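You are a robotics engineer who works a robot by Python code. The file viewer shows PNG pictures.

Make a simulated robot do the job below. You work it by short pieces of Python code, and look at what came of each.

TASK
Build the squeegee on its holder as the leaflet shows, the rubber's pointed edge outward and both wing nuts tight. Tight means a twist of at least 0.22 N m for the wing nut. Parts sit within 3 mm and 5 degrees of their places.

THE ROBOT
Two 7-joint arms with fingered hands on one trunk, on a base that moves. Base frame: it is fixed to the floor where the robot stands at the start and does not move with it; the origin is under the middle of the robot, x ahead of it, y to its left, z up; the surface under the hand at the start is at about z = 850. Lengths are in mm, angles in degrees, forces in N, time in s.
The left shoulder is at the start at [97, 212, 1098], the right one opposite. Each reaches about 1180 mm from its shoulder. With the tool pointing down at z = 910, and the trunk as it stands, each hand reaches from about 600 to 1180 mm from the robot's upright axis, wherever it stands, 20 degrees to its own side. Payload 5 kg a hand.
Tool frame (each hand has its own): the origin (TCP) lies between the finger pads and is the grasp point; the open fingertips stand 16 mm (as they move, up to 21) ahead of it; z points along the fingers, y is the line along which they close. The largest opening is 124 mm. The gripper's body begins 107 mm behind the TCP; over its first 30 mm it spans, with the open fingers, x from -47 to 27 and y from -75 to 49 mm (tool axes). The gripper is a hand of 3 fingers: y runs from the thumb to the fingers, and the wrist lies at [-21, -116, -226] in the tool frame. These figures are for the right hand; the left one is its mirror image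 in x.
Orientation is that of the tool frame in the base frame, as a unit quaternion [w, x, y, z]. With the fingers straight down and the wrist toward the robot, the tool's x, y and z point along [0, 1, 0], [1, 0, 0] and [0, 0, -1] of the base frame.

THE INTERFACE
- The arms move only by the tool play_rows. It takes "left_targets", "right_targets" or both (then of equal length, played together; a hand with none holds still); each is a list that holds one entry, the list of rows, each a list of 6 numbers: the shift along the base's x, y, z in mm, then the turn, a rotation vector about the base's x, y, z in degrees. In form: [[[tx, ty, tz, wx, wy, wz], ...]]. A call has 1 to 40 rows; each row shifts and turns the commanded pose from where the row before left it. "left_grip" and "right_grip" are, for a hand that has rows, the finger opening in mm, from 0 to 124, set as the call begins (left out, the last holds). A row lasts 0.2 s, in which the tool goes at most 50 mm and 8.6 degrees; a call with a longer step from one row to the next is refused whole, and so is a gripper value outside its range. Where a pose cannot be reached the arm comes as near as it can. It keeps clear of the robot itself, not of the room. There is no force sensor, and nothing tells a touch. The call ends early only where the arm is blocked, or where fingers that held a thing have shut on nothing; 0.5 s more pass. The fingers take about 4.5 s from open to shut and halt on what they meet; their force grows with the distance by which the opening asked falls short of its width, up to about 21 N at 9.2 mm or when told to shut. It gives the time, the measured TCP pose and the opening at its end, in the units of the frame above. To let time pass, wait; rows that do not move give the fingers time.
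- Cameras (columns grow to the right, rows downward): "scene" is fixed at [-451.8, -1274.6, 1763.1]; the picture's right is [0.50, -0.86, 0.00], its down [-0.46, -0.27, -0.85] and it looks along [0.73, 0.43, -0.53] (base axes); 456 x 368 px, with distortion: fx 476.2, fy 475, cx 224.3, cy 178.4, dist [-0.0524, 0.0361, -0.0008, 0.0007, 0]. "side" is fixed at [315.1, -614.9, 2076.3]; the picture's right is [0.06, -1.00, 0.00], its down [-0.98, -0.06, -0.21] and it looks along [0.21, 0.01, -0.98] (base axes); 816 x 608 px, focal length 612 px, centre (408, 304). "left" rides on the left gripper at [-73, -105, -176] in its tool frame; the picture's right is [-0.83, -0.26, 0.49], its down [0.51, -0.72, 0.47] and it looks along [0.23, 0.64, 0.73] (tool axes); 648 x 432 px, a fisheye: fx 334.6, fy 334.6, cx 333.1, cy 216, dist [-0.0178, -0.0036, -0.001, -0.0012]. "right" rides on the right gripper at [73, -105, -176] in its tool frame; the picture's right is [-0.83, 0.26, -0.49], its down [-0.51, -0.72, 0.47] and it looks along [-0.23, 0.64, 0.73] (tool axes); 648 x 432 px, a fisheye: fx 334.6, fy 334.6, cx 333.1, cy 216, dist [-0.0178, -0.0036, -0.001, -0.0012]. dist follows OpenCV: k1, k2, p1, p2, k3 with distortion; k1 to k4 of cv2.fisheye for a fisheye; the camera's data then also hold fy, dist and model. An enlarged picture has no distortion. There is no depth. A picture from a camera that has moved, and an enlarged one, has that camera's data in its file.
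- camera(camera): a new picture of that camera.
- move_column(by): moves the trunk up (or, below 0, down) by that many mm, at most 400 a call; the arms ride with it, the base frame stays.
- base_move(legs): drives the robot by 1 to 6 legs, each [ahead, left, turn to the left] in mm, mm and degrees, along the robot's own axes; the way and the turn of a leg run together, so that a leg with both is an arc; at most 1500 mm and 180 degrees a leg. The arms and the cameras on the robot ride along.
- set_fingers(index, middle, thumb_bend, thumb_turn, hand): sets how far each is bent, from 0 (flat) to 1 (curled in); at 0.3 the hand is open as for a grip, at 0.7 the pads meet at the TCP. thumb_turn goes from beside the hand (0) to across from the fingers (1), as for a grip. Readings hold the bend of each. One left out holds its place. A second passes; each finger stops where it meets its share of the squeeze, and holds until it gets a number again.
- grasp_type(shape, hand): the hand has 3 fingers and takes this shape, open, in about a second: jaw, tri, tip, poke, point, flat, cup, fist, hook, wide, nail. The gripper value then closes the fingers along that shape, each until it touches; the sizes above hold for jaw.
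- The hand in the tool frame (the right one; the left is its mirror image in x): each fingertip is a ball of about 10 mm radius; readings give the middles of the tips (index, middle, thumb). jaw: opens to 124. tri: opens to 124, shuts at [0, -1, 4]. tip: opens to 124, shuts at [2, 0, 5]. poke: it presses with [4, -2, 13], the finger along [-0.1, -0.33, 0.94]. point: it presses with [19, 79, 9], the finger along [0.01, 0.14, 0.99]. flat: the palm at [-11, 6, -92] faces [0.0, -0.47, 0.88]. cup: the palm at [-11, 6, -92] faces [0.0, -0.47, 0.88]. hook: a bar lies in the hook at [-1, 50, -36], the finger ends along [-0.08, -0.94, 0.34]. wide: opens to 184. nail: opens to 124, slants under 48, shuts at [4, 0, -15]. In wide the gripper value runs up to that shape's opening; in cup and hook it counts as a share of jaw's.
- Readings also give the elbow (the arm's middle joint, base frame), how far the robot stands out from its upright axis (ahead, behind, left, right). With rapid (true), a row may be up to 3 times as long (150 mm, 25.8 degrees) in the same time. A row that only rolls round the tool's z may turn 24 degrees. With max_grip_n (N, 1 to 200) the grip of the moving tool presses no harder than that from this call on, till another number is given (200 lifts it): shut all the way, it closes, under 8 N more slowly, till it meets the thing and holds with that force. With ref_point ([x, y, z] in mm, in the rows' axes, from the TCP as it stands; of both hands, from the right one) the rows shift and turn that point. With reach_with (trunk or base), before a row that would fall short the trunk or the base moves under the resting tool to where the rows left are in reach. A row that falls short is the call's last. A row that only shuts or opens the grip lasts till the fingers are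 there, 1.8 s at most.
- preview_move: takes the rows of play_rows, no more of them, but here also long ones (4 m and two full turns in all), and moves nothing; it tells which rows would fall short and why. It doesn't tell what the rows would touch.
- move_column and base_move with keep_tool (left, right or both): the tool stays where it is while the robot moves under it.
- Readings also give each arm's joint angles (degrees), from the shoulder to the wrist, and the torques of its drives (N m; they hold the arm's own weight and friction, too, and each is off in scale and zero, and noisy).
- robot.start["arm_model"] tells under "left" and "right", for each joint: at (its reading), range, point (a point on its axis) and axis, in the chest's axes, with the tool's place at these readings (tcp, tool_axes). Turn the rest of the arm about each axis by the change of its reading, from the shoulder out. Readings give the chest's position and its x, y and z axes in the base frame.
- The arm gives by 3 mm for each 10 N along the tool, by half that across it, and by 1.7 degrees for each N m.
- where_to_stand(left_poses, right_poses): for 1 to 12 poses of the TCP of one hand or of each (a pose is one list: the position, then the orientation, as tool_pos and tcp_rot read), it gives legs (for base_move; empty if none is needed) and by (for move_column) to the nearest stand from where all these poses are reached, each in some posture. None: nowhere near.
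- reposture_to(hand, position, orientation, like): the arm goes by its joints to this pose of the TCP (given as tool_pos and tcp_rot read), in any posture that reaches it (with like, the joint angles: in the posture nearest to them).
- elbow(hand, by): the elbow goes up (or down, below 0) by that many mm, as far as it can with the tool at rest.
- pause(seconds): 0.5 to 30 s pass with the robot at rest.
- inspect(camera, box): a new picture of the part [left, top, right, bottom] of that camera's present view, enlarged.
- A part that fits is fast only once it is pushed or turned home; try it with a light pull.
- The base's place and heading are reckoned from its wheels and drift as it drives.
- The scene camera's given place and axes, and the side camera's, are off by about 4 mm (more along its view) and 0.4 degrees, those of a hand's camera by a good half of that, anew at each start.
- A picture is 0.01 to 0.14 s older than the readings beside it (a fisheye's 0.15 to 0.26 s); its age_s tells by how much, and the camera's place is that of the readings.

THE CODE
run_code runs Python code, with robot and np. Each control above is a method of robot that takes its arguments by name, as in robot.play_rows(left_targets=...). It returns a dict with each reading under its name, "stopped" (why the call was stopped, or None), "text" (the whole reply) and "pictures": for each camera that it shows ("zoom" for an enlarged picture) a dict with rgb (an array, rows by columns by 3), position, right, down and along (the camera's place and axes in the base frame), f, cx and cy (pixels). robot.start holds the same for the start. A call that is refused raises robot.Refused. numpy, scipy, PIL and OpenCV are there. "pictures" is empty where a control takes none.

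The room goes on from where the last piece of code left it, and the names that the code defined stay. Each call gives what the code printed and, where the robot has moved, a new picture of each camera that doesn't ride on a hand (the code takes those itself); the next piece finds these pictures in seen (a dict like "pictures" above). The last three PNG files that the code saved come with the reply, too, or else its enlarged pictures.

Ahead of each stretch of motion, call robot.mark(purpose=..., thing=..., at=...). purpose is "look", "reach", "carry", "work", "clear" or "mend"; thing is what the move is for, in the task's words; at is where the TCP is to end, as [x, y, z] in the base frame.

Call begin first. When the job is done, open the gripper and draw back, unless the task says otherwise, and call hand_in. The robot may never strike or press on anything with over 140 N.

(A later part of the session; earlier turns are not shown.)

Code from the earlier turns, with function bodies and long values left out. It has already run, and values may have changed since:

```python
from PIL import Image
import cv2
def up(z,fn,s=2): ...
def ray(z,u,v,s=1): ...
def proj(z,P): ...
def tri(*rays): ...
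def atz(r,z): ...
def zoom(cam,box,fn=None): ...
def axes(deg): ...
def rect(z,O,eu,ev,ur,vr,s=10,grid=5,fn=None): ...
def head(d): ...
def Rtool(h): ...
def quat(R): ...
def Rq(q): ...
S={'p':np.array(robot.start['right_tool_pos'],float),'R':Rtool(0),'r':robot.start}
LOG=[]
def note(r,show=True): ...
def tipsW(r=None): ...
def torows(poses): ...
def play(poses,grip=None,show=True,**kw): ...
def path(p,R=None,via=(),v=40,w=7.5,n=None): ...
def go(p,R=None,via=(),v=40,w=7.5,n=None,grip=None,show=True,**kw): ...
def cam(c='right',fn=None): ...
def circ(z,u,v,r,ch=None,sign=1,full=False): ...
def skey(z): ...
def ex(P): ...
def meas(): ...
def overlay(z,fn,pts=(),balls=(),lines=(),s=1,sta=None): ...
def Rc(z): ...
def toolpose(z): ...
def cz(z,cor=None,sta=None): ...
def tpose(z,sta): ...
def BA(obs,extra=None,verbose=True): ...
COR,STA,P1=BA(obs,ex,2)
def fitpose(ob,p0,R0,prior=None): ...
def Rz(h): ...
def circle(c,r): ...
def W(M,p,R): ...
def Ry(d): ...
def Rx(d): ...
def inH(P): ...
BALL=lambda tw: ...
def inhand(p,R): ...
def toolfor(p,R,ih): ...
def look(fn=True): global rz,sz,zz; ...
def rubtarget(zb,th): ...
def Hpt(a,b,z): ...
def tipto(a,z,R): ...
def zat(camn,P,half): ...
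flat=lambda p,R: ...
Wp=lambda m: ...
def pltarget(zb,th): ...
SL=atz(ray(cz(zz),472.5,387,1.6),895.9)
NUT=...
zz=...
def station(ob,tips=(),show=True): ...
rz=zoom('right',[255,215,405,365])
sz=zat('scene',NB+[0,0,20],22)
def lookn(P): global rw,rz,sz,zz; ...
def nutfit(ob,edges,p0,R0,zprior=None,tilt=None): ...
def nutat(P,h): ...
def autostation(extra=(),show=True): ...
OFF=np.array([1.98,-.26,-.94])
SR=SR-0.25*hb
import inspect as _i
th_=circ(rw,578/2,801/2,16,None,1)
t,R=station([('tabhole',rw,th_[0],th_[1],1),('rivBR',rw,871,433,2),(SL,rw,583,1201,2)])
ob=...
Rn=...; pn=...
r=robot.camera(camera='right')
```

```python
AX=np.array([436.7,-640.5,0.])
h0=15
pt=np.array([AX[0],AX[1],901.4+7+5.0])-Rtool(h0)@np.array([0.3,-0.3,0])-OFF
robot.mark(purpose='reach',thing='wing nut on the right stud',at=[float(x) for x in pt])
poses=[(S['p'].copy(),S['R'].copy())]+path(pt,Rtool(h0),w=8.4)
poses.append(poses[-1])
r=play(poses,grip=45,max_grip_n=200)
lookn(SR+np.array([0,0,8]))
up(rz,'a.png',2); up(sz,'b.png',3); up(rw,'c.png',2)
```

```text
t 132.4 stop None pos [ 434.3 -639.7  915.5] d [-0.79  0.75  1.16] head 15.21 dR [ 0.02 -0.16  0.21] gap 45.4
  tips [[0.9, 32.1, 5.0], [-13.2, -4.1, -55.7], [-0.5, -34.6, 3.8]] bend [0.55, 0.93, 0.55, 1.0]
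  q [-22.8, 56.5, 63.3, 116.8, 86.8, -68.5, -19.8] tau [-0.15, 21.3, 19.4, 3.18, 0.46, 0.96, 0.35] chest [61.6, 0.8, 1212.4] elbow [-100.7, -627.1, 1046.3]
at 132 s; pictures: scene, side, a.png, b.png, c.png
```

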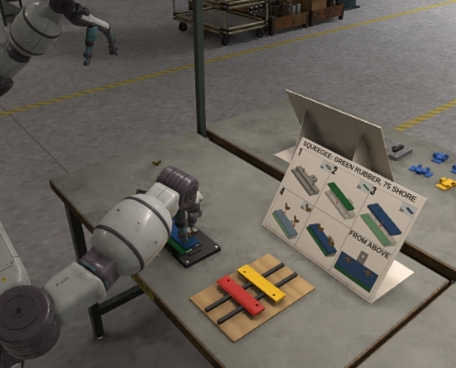

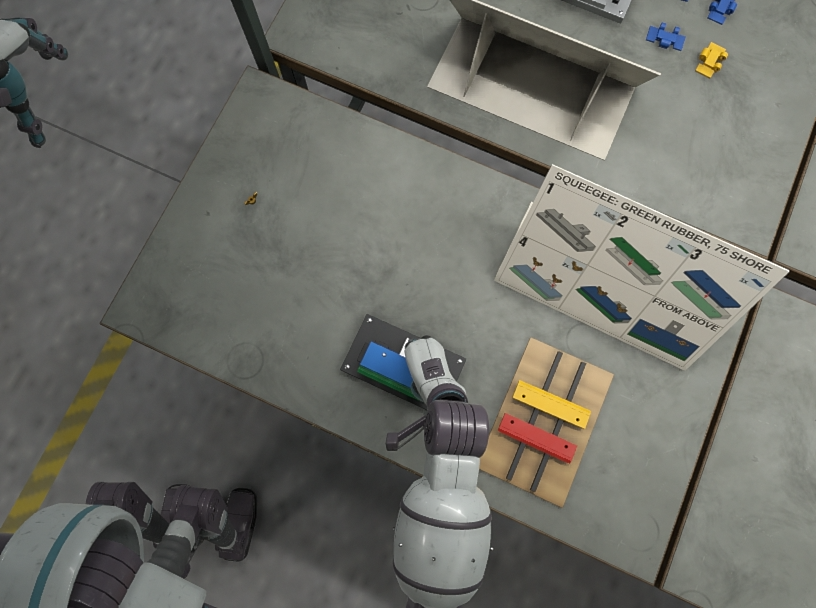

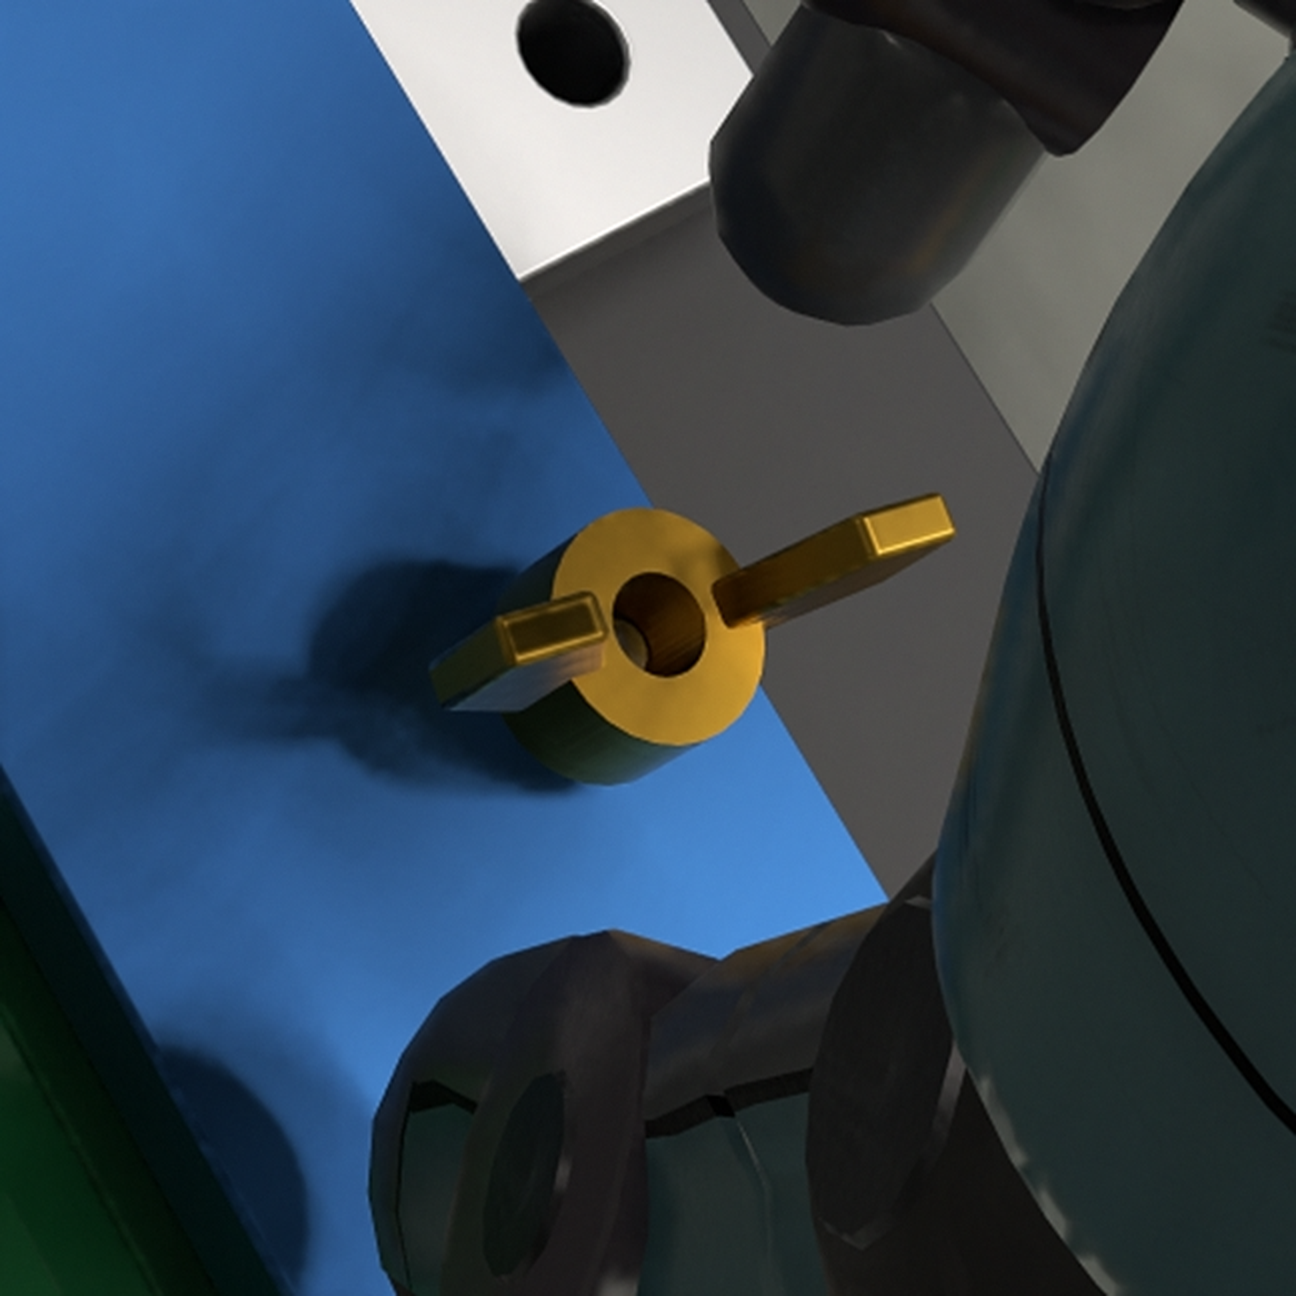

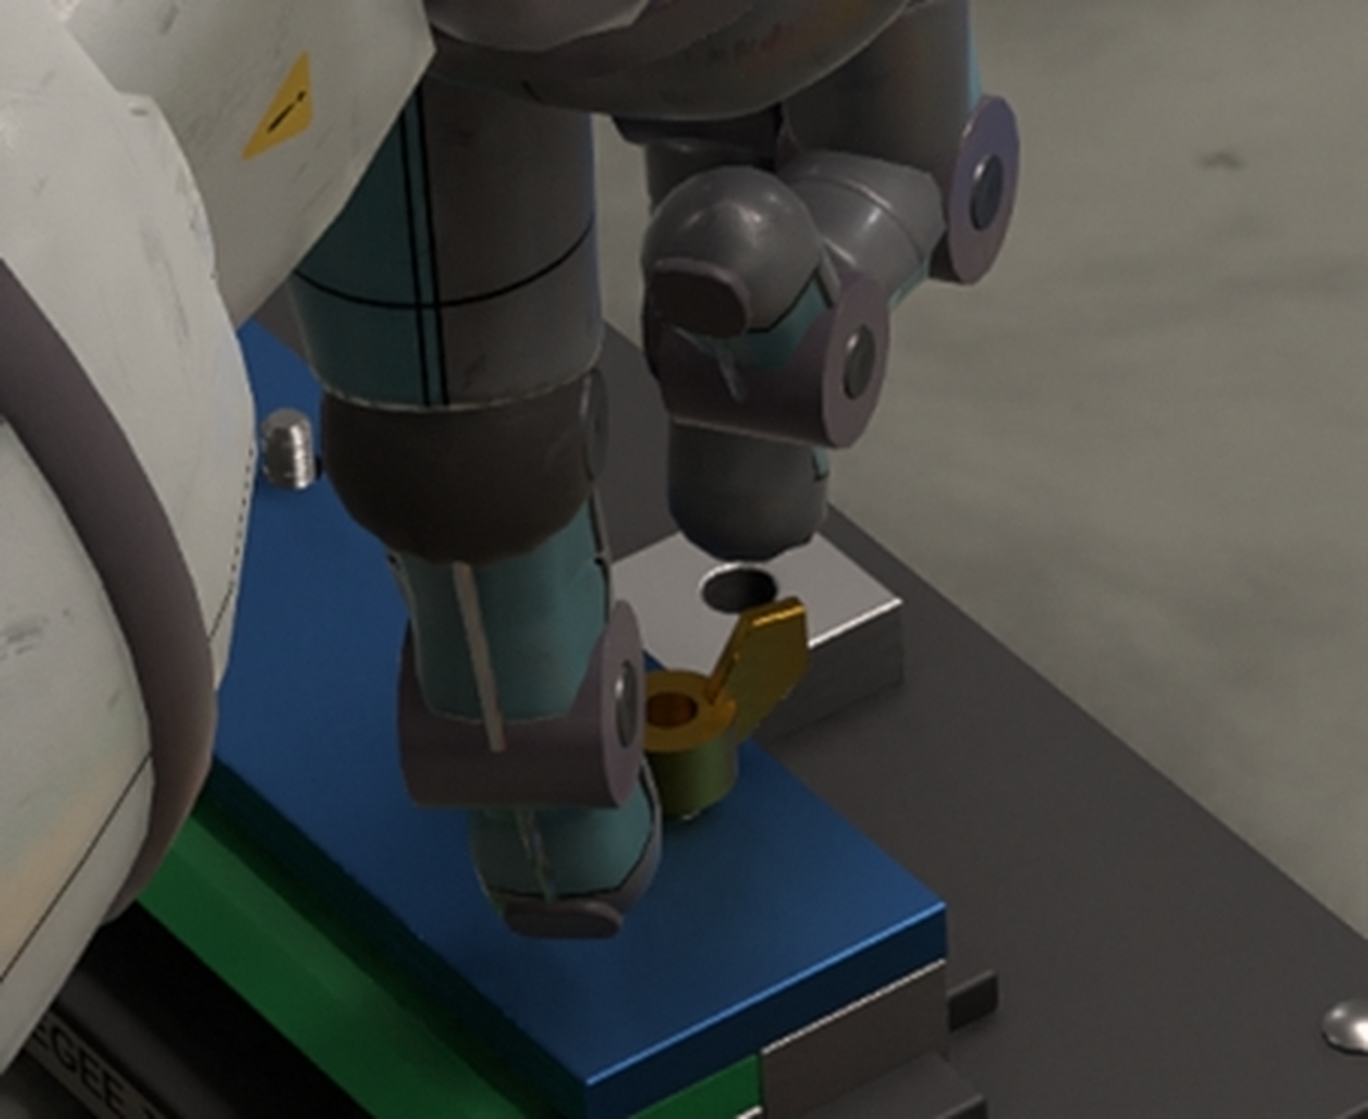

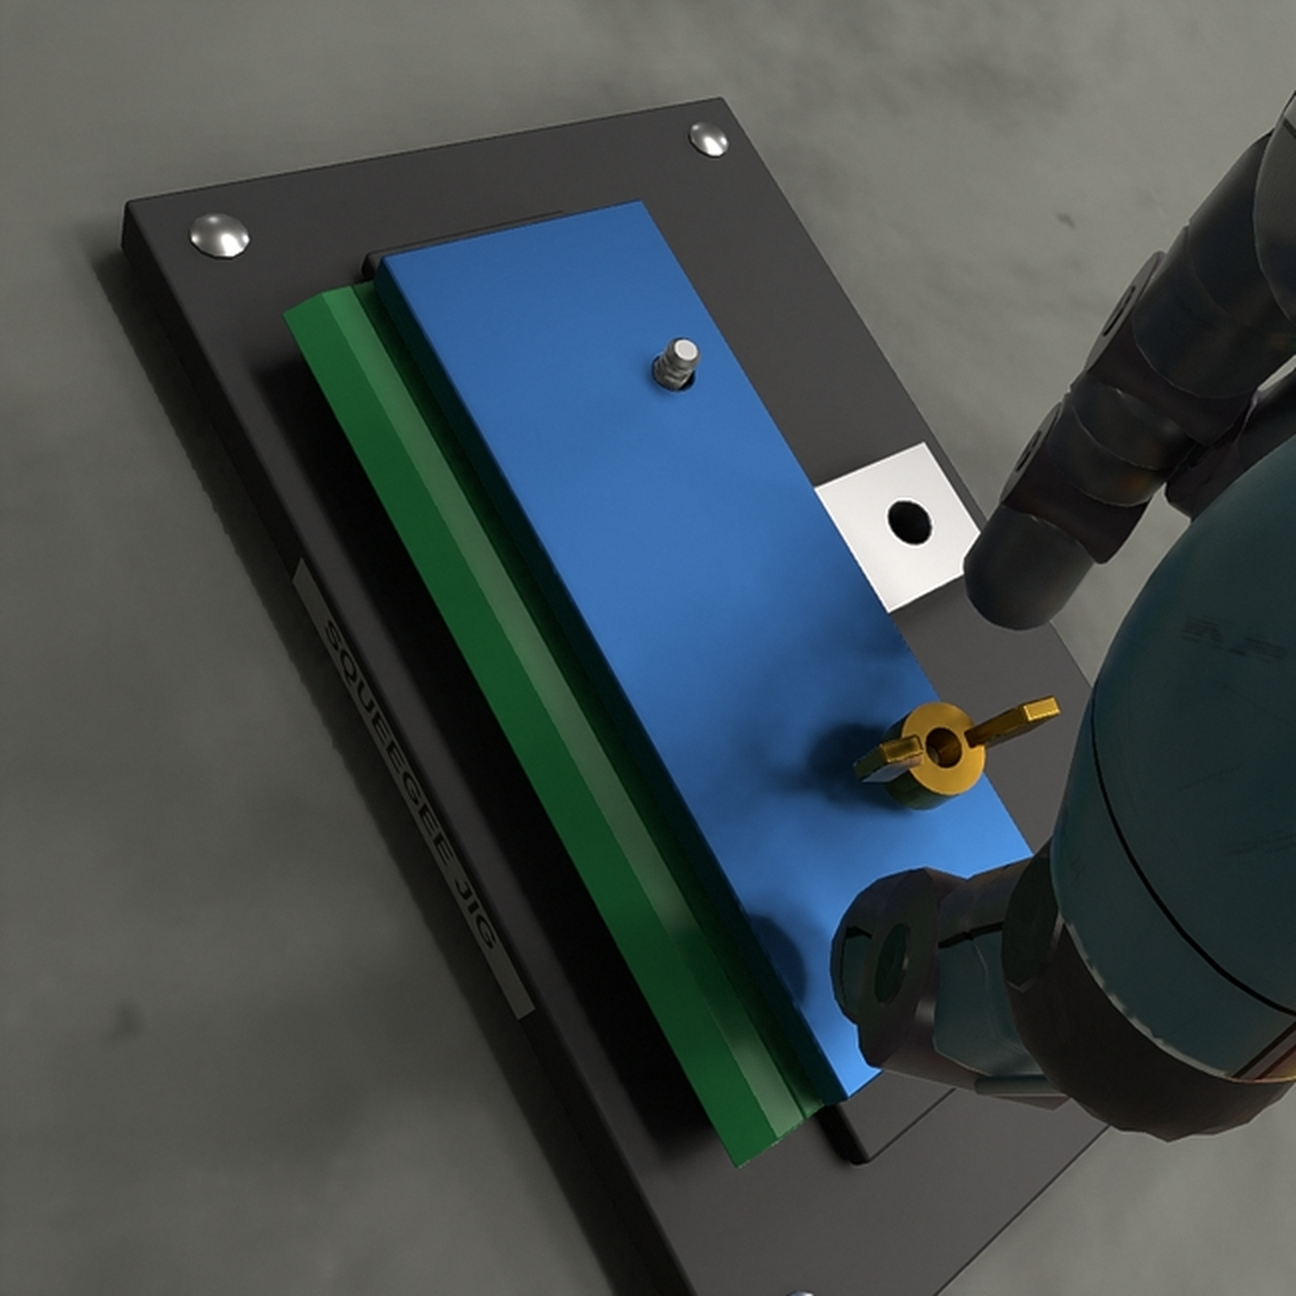

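```python
th_=circ(rw,909/2,522/2,11,None,1); print(th_)
t,R=station([('tabhole',rw,th_[0],th_[1],1),('rivBL',rw,709,139,2),('rivFL',rw,220,236,2),(SL,rw,686,350,2)])
print(t,head(R[:,1]))
ob=[((0,0,0),rz,659,624,2),((0,0,0),sz,672,710,3),((16.8,0,9.6),rz,949,511,2),((10.2,0,9.6),rz,867,537,2),((-16.8,0,9.6),rz,506,640,2),((-10.2,0,9.6),rz,601,613,2),((16.8,0,9.6),sz,800,601,3),((10.2,0,9.6),sz,748,616,3)]
pn,Rn=nutfit(ob,[(0,7.7,rz,765,650,2),(0,7.7,rz,640,507,2),(0,7.7,rz,675,745,2),(-8,7.7,rz,610,785,2),(0,7.7,sz,670,752,3),(-8,7.7,sz,675,814,3)],np.array([436.7,-640.7,901.5]),Rz(-35))
overlay(rz,'a.png',pts=[SR],lines=W(NUT,pn,Rn)+[circle(SR,2.0)],balls=BALL(t+np.array(S['r']['right_fingertips'])@R.T),s=2,sta=STA)
overlay(sz,'b.png',pts=[SL,SR],lines=W(NUT,pn,Rn),balls=BALL(t+np.array(S['r']['right_fingertips'])@R.T),s=3,sta=STA)
print((t+np.array(S['r']['right_fingertips'])@R.T-pn)@Rn)
```

```text
(454.9335021972656, 261.260009765625)
station [ 0.48 -1.88 -0.84  0.01  0.   -0.16] res [ 0.07  0.04  0.22  0.24  0.17 -0.4  -0.4   0.2 ] 
 true-cmd [-0.04 -0.79  1.65] [-0.05 -0.03 -0.1 ]
[ 435.05 -641.24  915.99] 14.903062678847965
res [-0.1   0.08  0.35 -0.13 -0.31  0.11 -0.19 -0.04 -0.14  0.14 -0.25  0.12  0.6  -0.03  0.54  0.01  0.02 -0.05 -0.2  -0.04  0.24  0.8 ]
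nut [ 437.47 -640.7   901.8 ] head -33.2 tilt [0.82 0.12]
[[ 18.95  22.6    9.63]
 [  4.54 -14.3   69.83]
 [-24.59 -27.95   9.86]]
at 132 s; pictures: a.png, b.png
```

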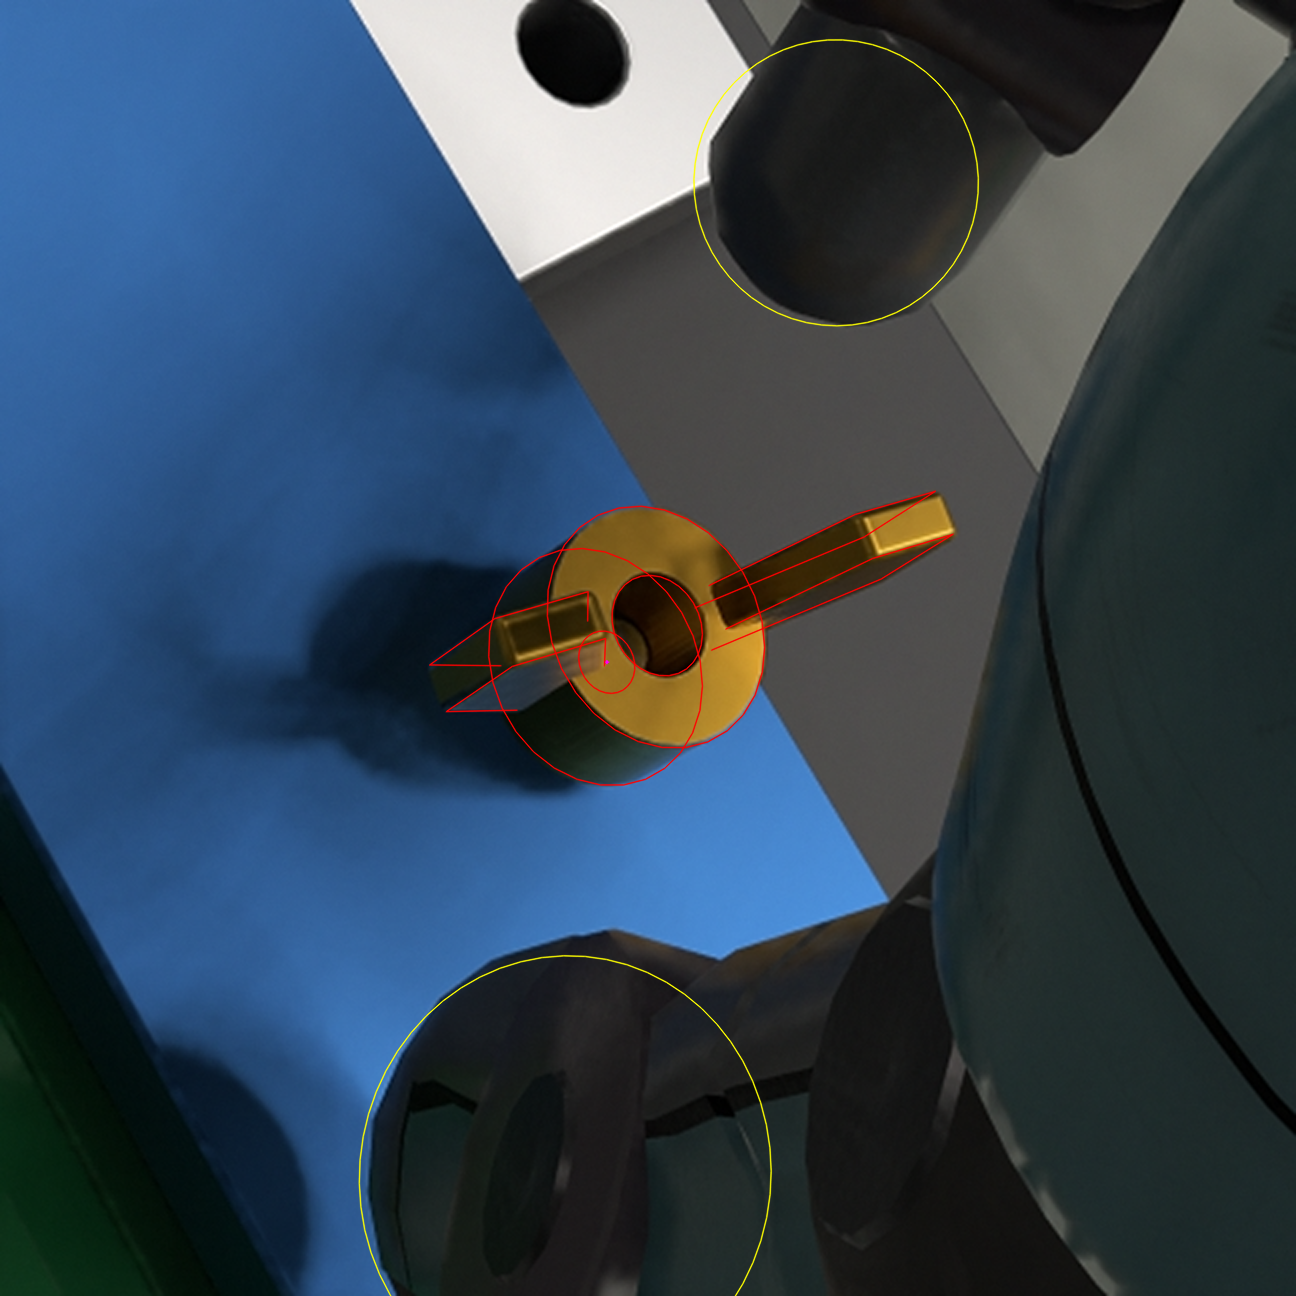

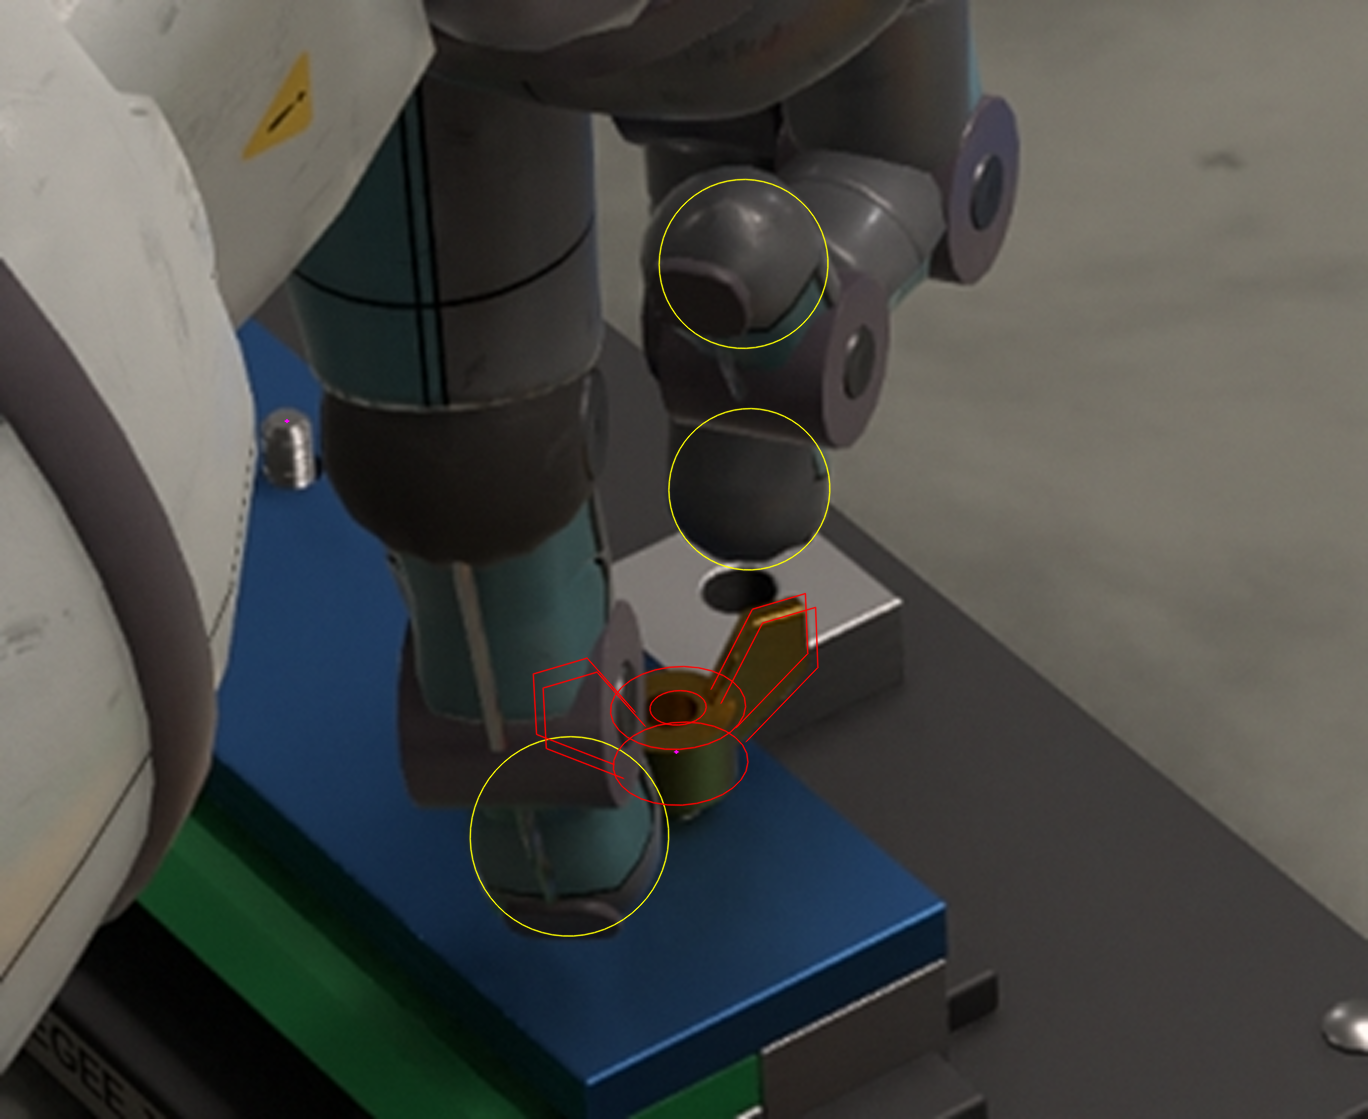

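```python
OFF=np.array([0.,-0.7,1.55]); AX=np.array([437.2,-640.5,0.])
ITIP=np.array([0.5,32.2,5.0])
def cpose(ang,rho,z,R=None):
    R=S['R'] if R is None else R
    c=np.array([AX[0]+rho*np.cos(np.radians(ang)),AX[1]+rho*np.sin(np.radians(ang)),z])
    return (c-R@ITIP-OFF,R)
sz0=sz; zz0=zz
poses=[cpose(18,26,910),cpose(18,21,908.7),cpose(12,18,908),cpose(2,17.5,908)]+[cpose(a,17.5,908) for a in (-8,-20,-33,-46,-58,-66)]
poses.append(poses[-1])
robot.mark(purpose='work',thing='wing nut on the right stud',at=[float(x) for x in poses[-1][0]])
r=play(poses)
def lookc():
    global rz,sz,zz,rw
    P=np.array([AX[0],AX[1],903.9])
    rz=zat('right',P,55); sz=zat('scene',SR+[0,0,18] if AX[1]<-600 else SL+[0,0,18],22); zz=zat('side',SR+[0,0,8] if AX[1]<-600 else SL+[0,0,8],35); rw=zoom('right',[150,130,400,380])
lookc()
up(rz,'a.png',2); up(sz,'b.png',3); up(rw,'c.png',2)
```

```text
t 135.0 stop None pos [ 414.7 -661.4  911.3] d [ 1.36  3.2  -0.15] head 15.21 dR [ 0.02 -0.16  0.21] gap 46.0
  tips [[0.5, 31.5, 5.5], [-13.2, -4.1, -55.7], [-0.5, -34.6, 3.8]] bend [0.54, 0.93, 0.55, 1.0]
  q [-22.9, 54.2, 65.0, 115.0, 88.2, -70.1, -24.0] tau [-2.97, 21.14, 18.21, 2.18, 0.26, 0.5, 0.35] chest [62.1, 0.8, 1212.3] elbow [-113.5, -617.7, 1037.4]
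at 135 s; pictures: scene, side, a.png, b.png, c.png
```

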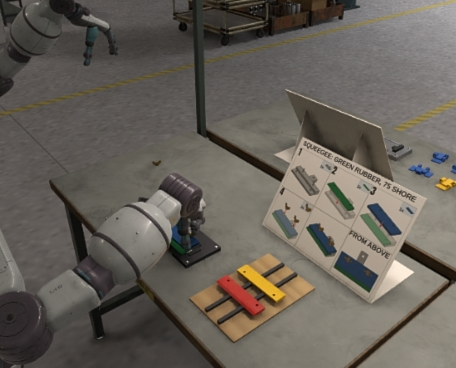

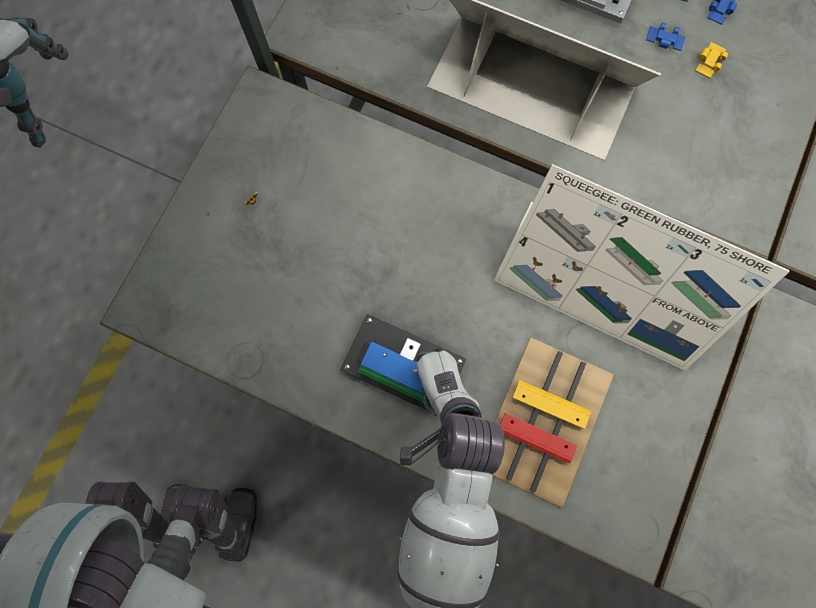

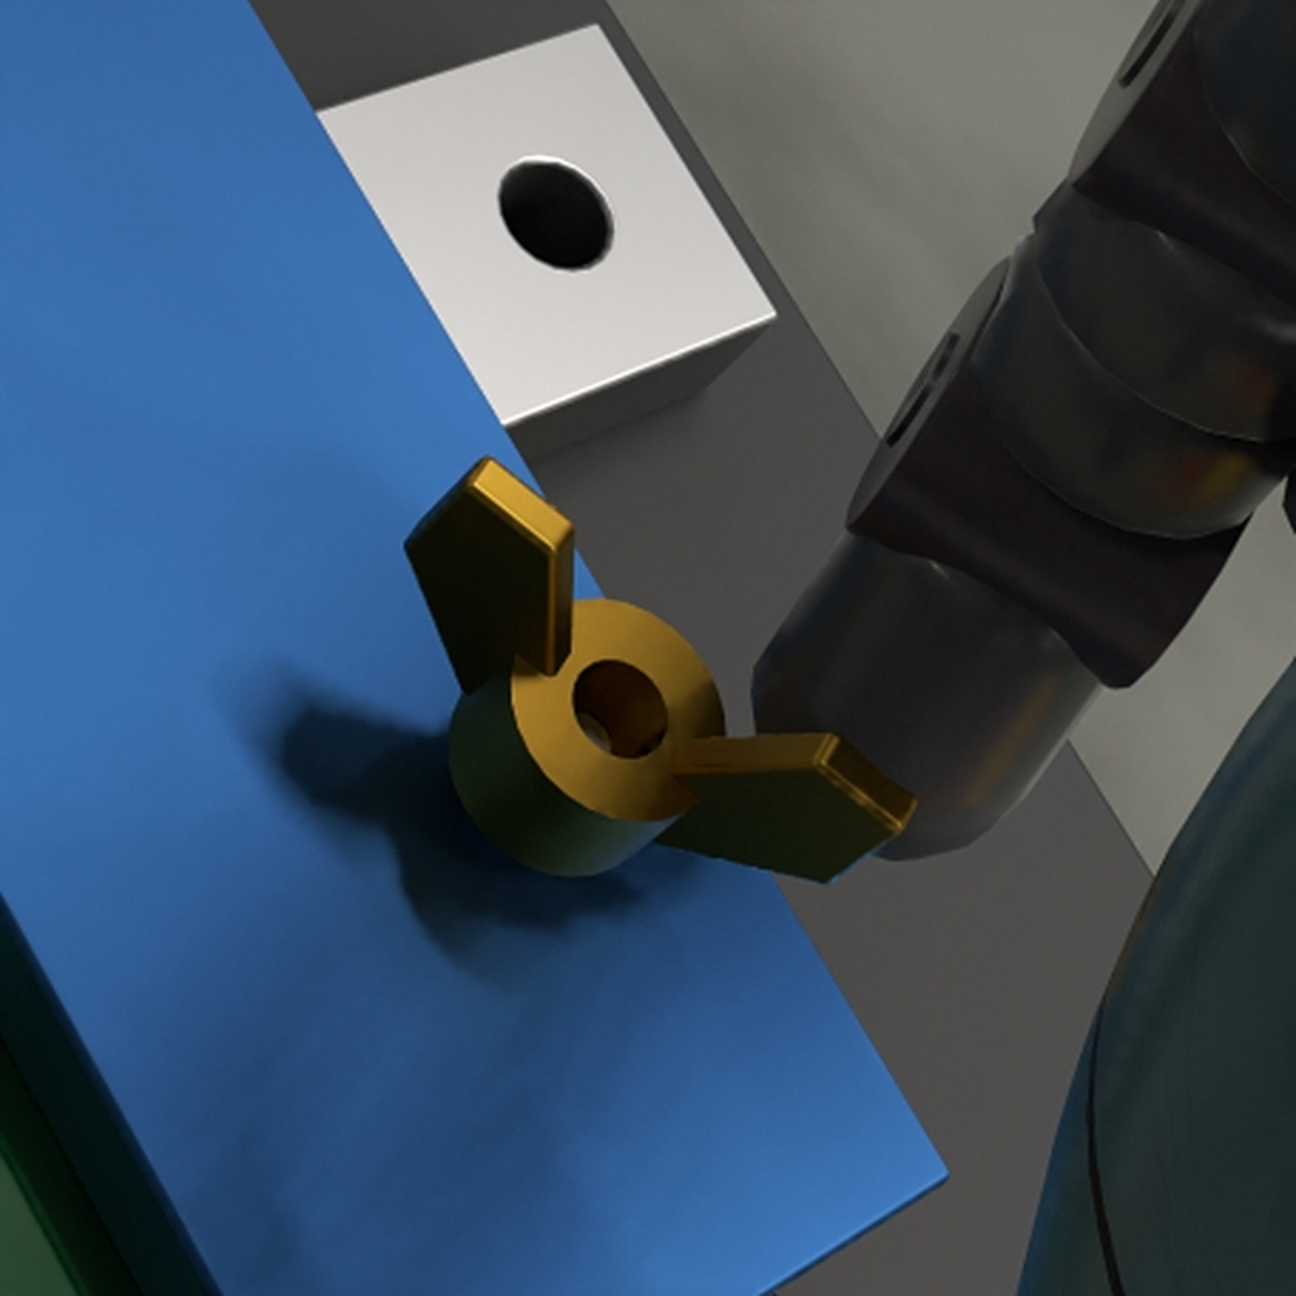

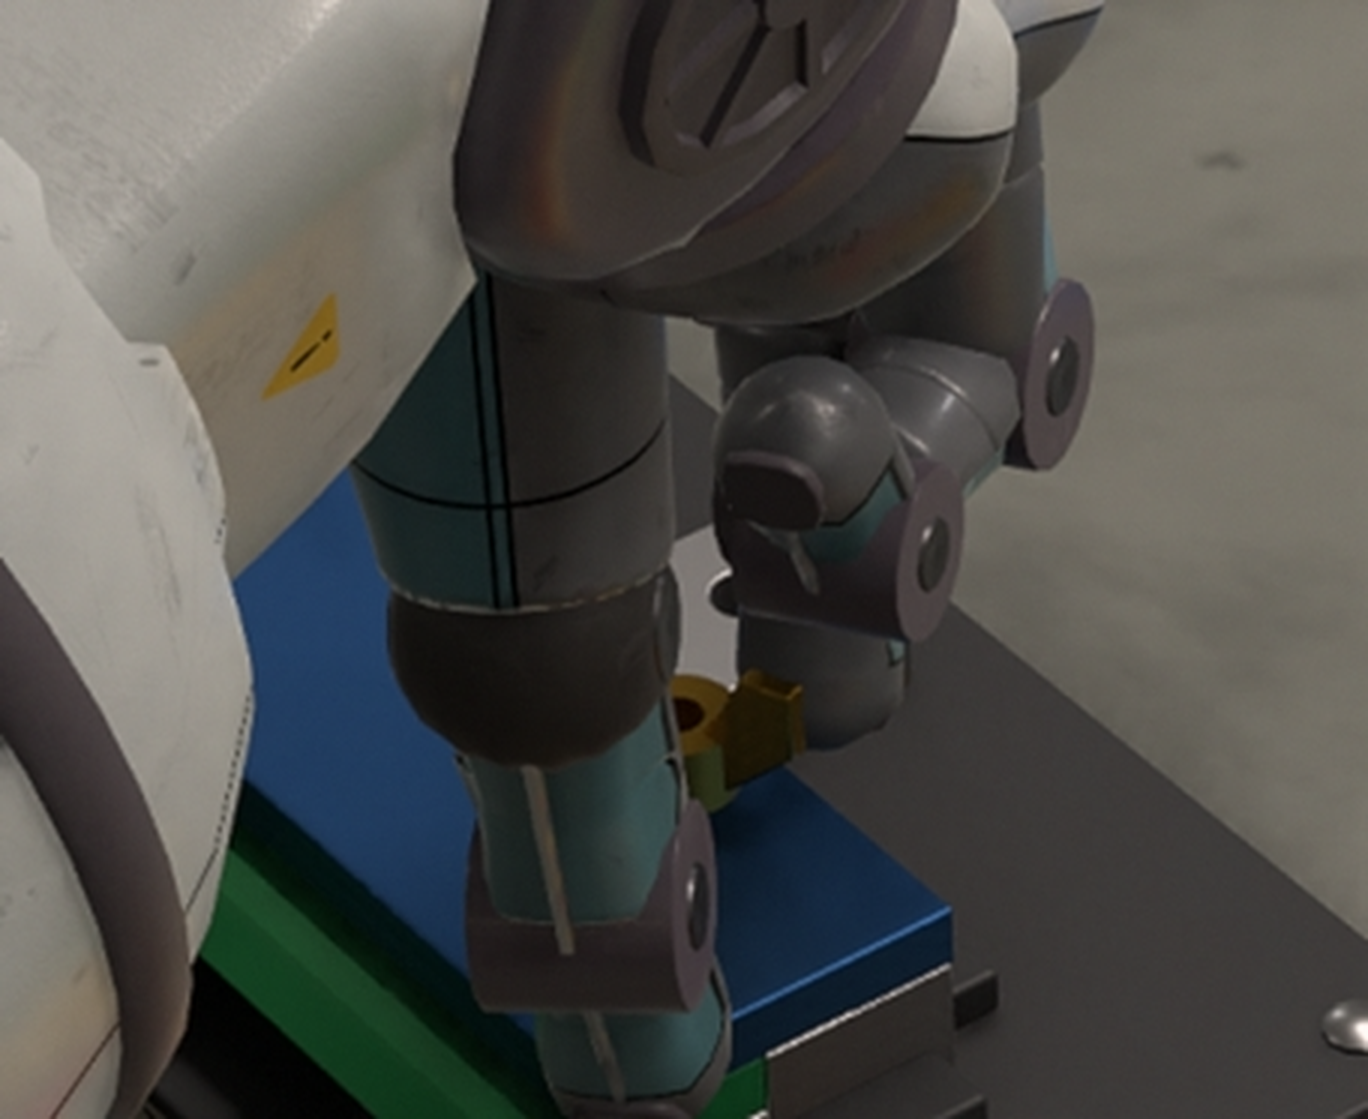

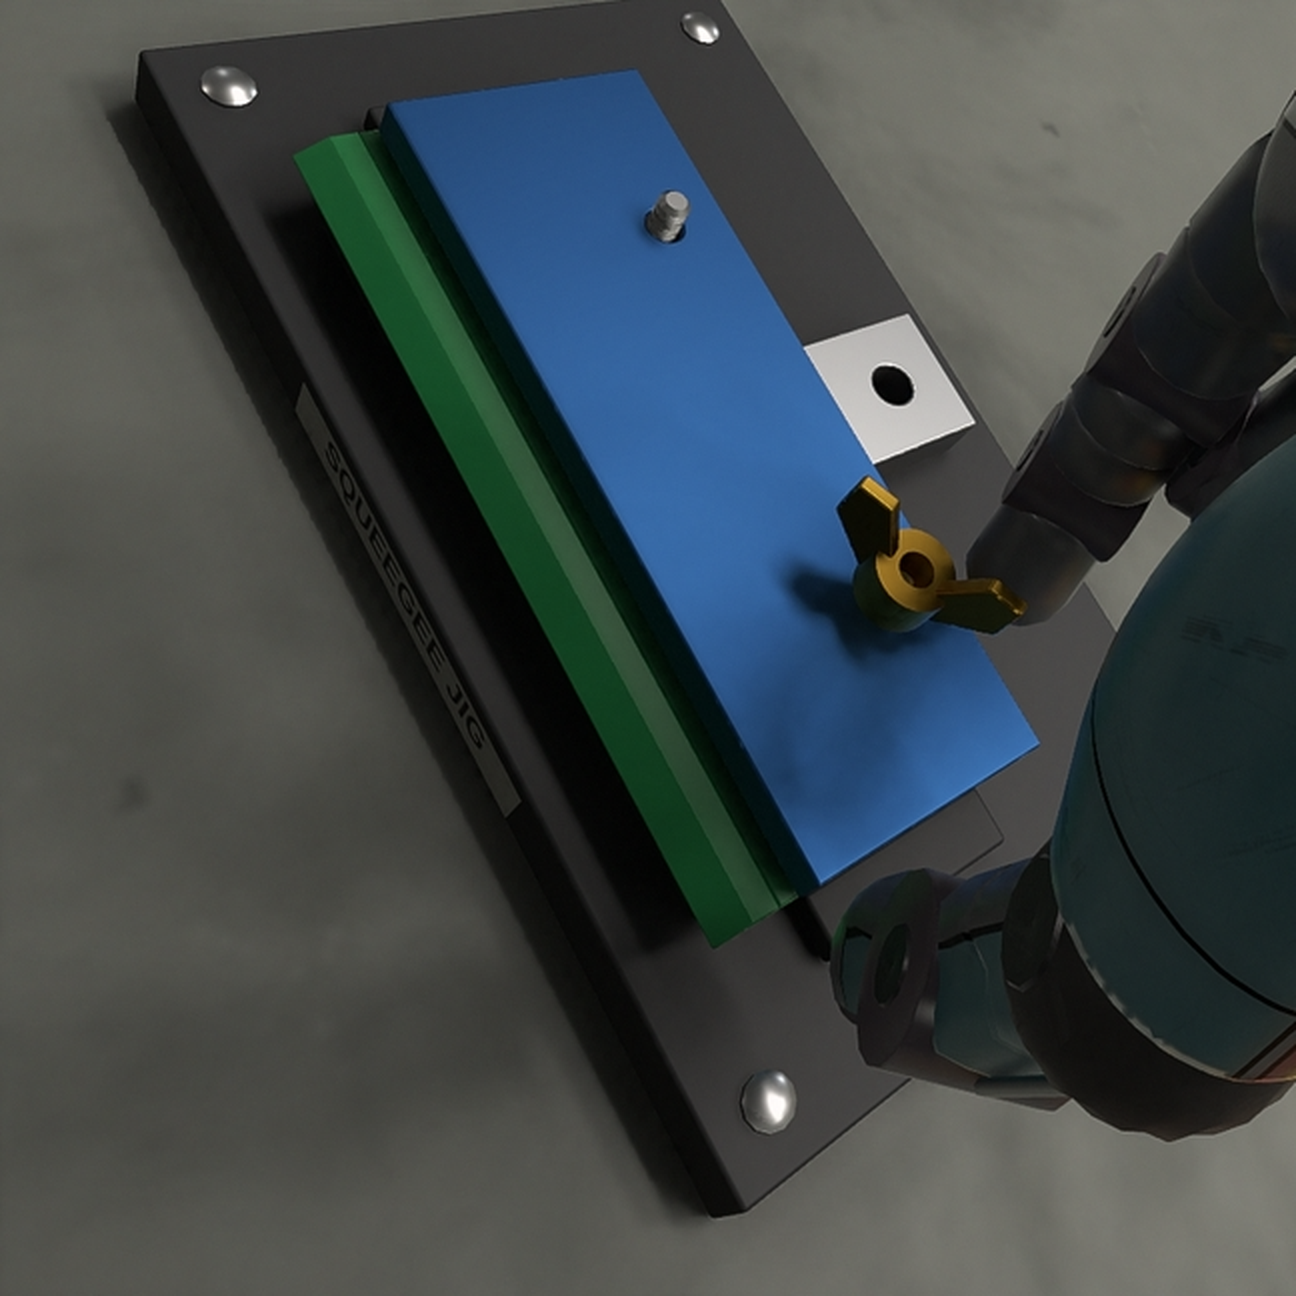

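```python
th_=circ(rw,892/2,385/2,10.5,None,1); print(th_)
t,R=station([('rivBL',rw,700,28,2),('rivFL',rw,229,86,2),('rivFR',rw,769,1101,2),('tabhole',rw,th_[0],th_[1],1),(SL,rw,675,202,2)])
print(t,head(R[:,1]))
ob=[((0,0,0),rz,620,708,2),((16.8,0,9.6),rz,909,816,2),((10.2,0,9.6),rz,826,749,2),((-16.8,0,9.6),rz,478,468,2),((-10.2,0,9.6),rz,563,538,2),((16.8,0,9.6),sz,793,688,3),((10.2,0,9.6),sz,753,672,3)]
pn,Rn=nutfit(ob,[(0,7.7,rz,725,720,2),(0,7.7,rz,600,598,2),(0,7.7,rz,511,700,2),(0,7.7,rz,630,821,2),(-8,7.7,rz,570,877,2),(-8,7.7,rz,448,755,2),(0,7.7,sz,690,675,3)],np.array([436.7,-640.7,901.5]),Rz(-95))
overlay(rz,'a.png',pts=[SR],lines=W(NUT,pn,Rn)+[circle(SR,2.0)],balls=BALL(t+np.array(S['r']['right_fingertips'])@R.T),s=2,sta=STA)
print((t+np.array(S['r']['right_fingertips'])@R.T-pn)@Rn)
def flick(z0,z1,fn,s=3):
    a=z0['rgb'].astype(float).mean(2); b=z1['rgb'].astype(float).mean(2); b*=np.median(a)/np.median(b)
    im=np.clip(np.stack([a,b,b],2)*1.6,0,255).astype(np.uint8); Image.fromarray(cv2.resize(im,None,fx=s,fy=s,interpolation=cv2.INTER_CUBIC)).save(fn)
flick(sz0,sz,'b.png'); flick(zz0,zz,'c.png',2)
```

```text
(446.4078369140625, 192.71966552734375)
station [ 0.23  1.18  0.81 -0.08 -0.05 -0.02] res [ 0.32  0.13  0.13  0.31 -0.02  0.28 -0.1  -0.55 -0.35 -0.24] 
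 true-cmd [1.08 2.35 1.18] [-0.06 -0.06  0.03]
[ 414.42 -662.25  912.63] 15.031633382342255
res [-0.09  0.14 -0.11  0.03 -0.13 -0.02  0.02 -0.08  0.04 -0.11  0.51 -0.18 -0.09 -0.17  0.01  0.07 -0.17 -0.23  0.07  0.16 -0.18]
nut [ 437.13 -640.58  901.26] head -86.2 tilt [1.99 0.29]
[[ 13.52   6.5    6.09]
 [ 33.98 -27.94  66.06]
 [ 27.35 -58.17   5.44]]
at 135 s; pictures: a.png, b.png, c.png
```

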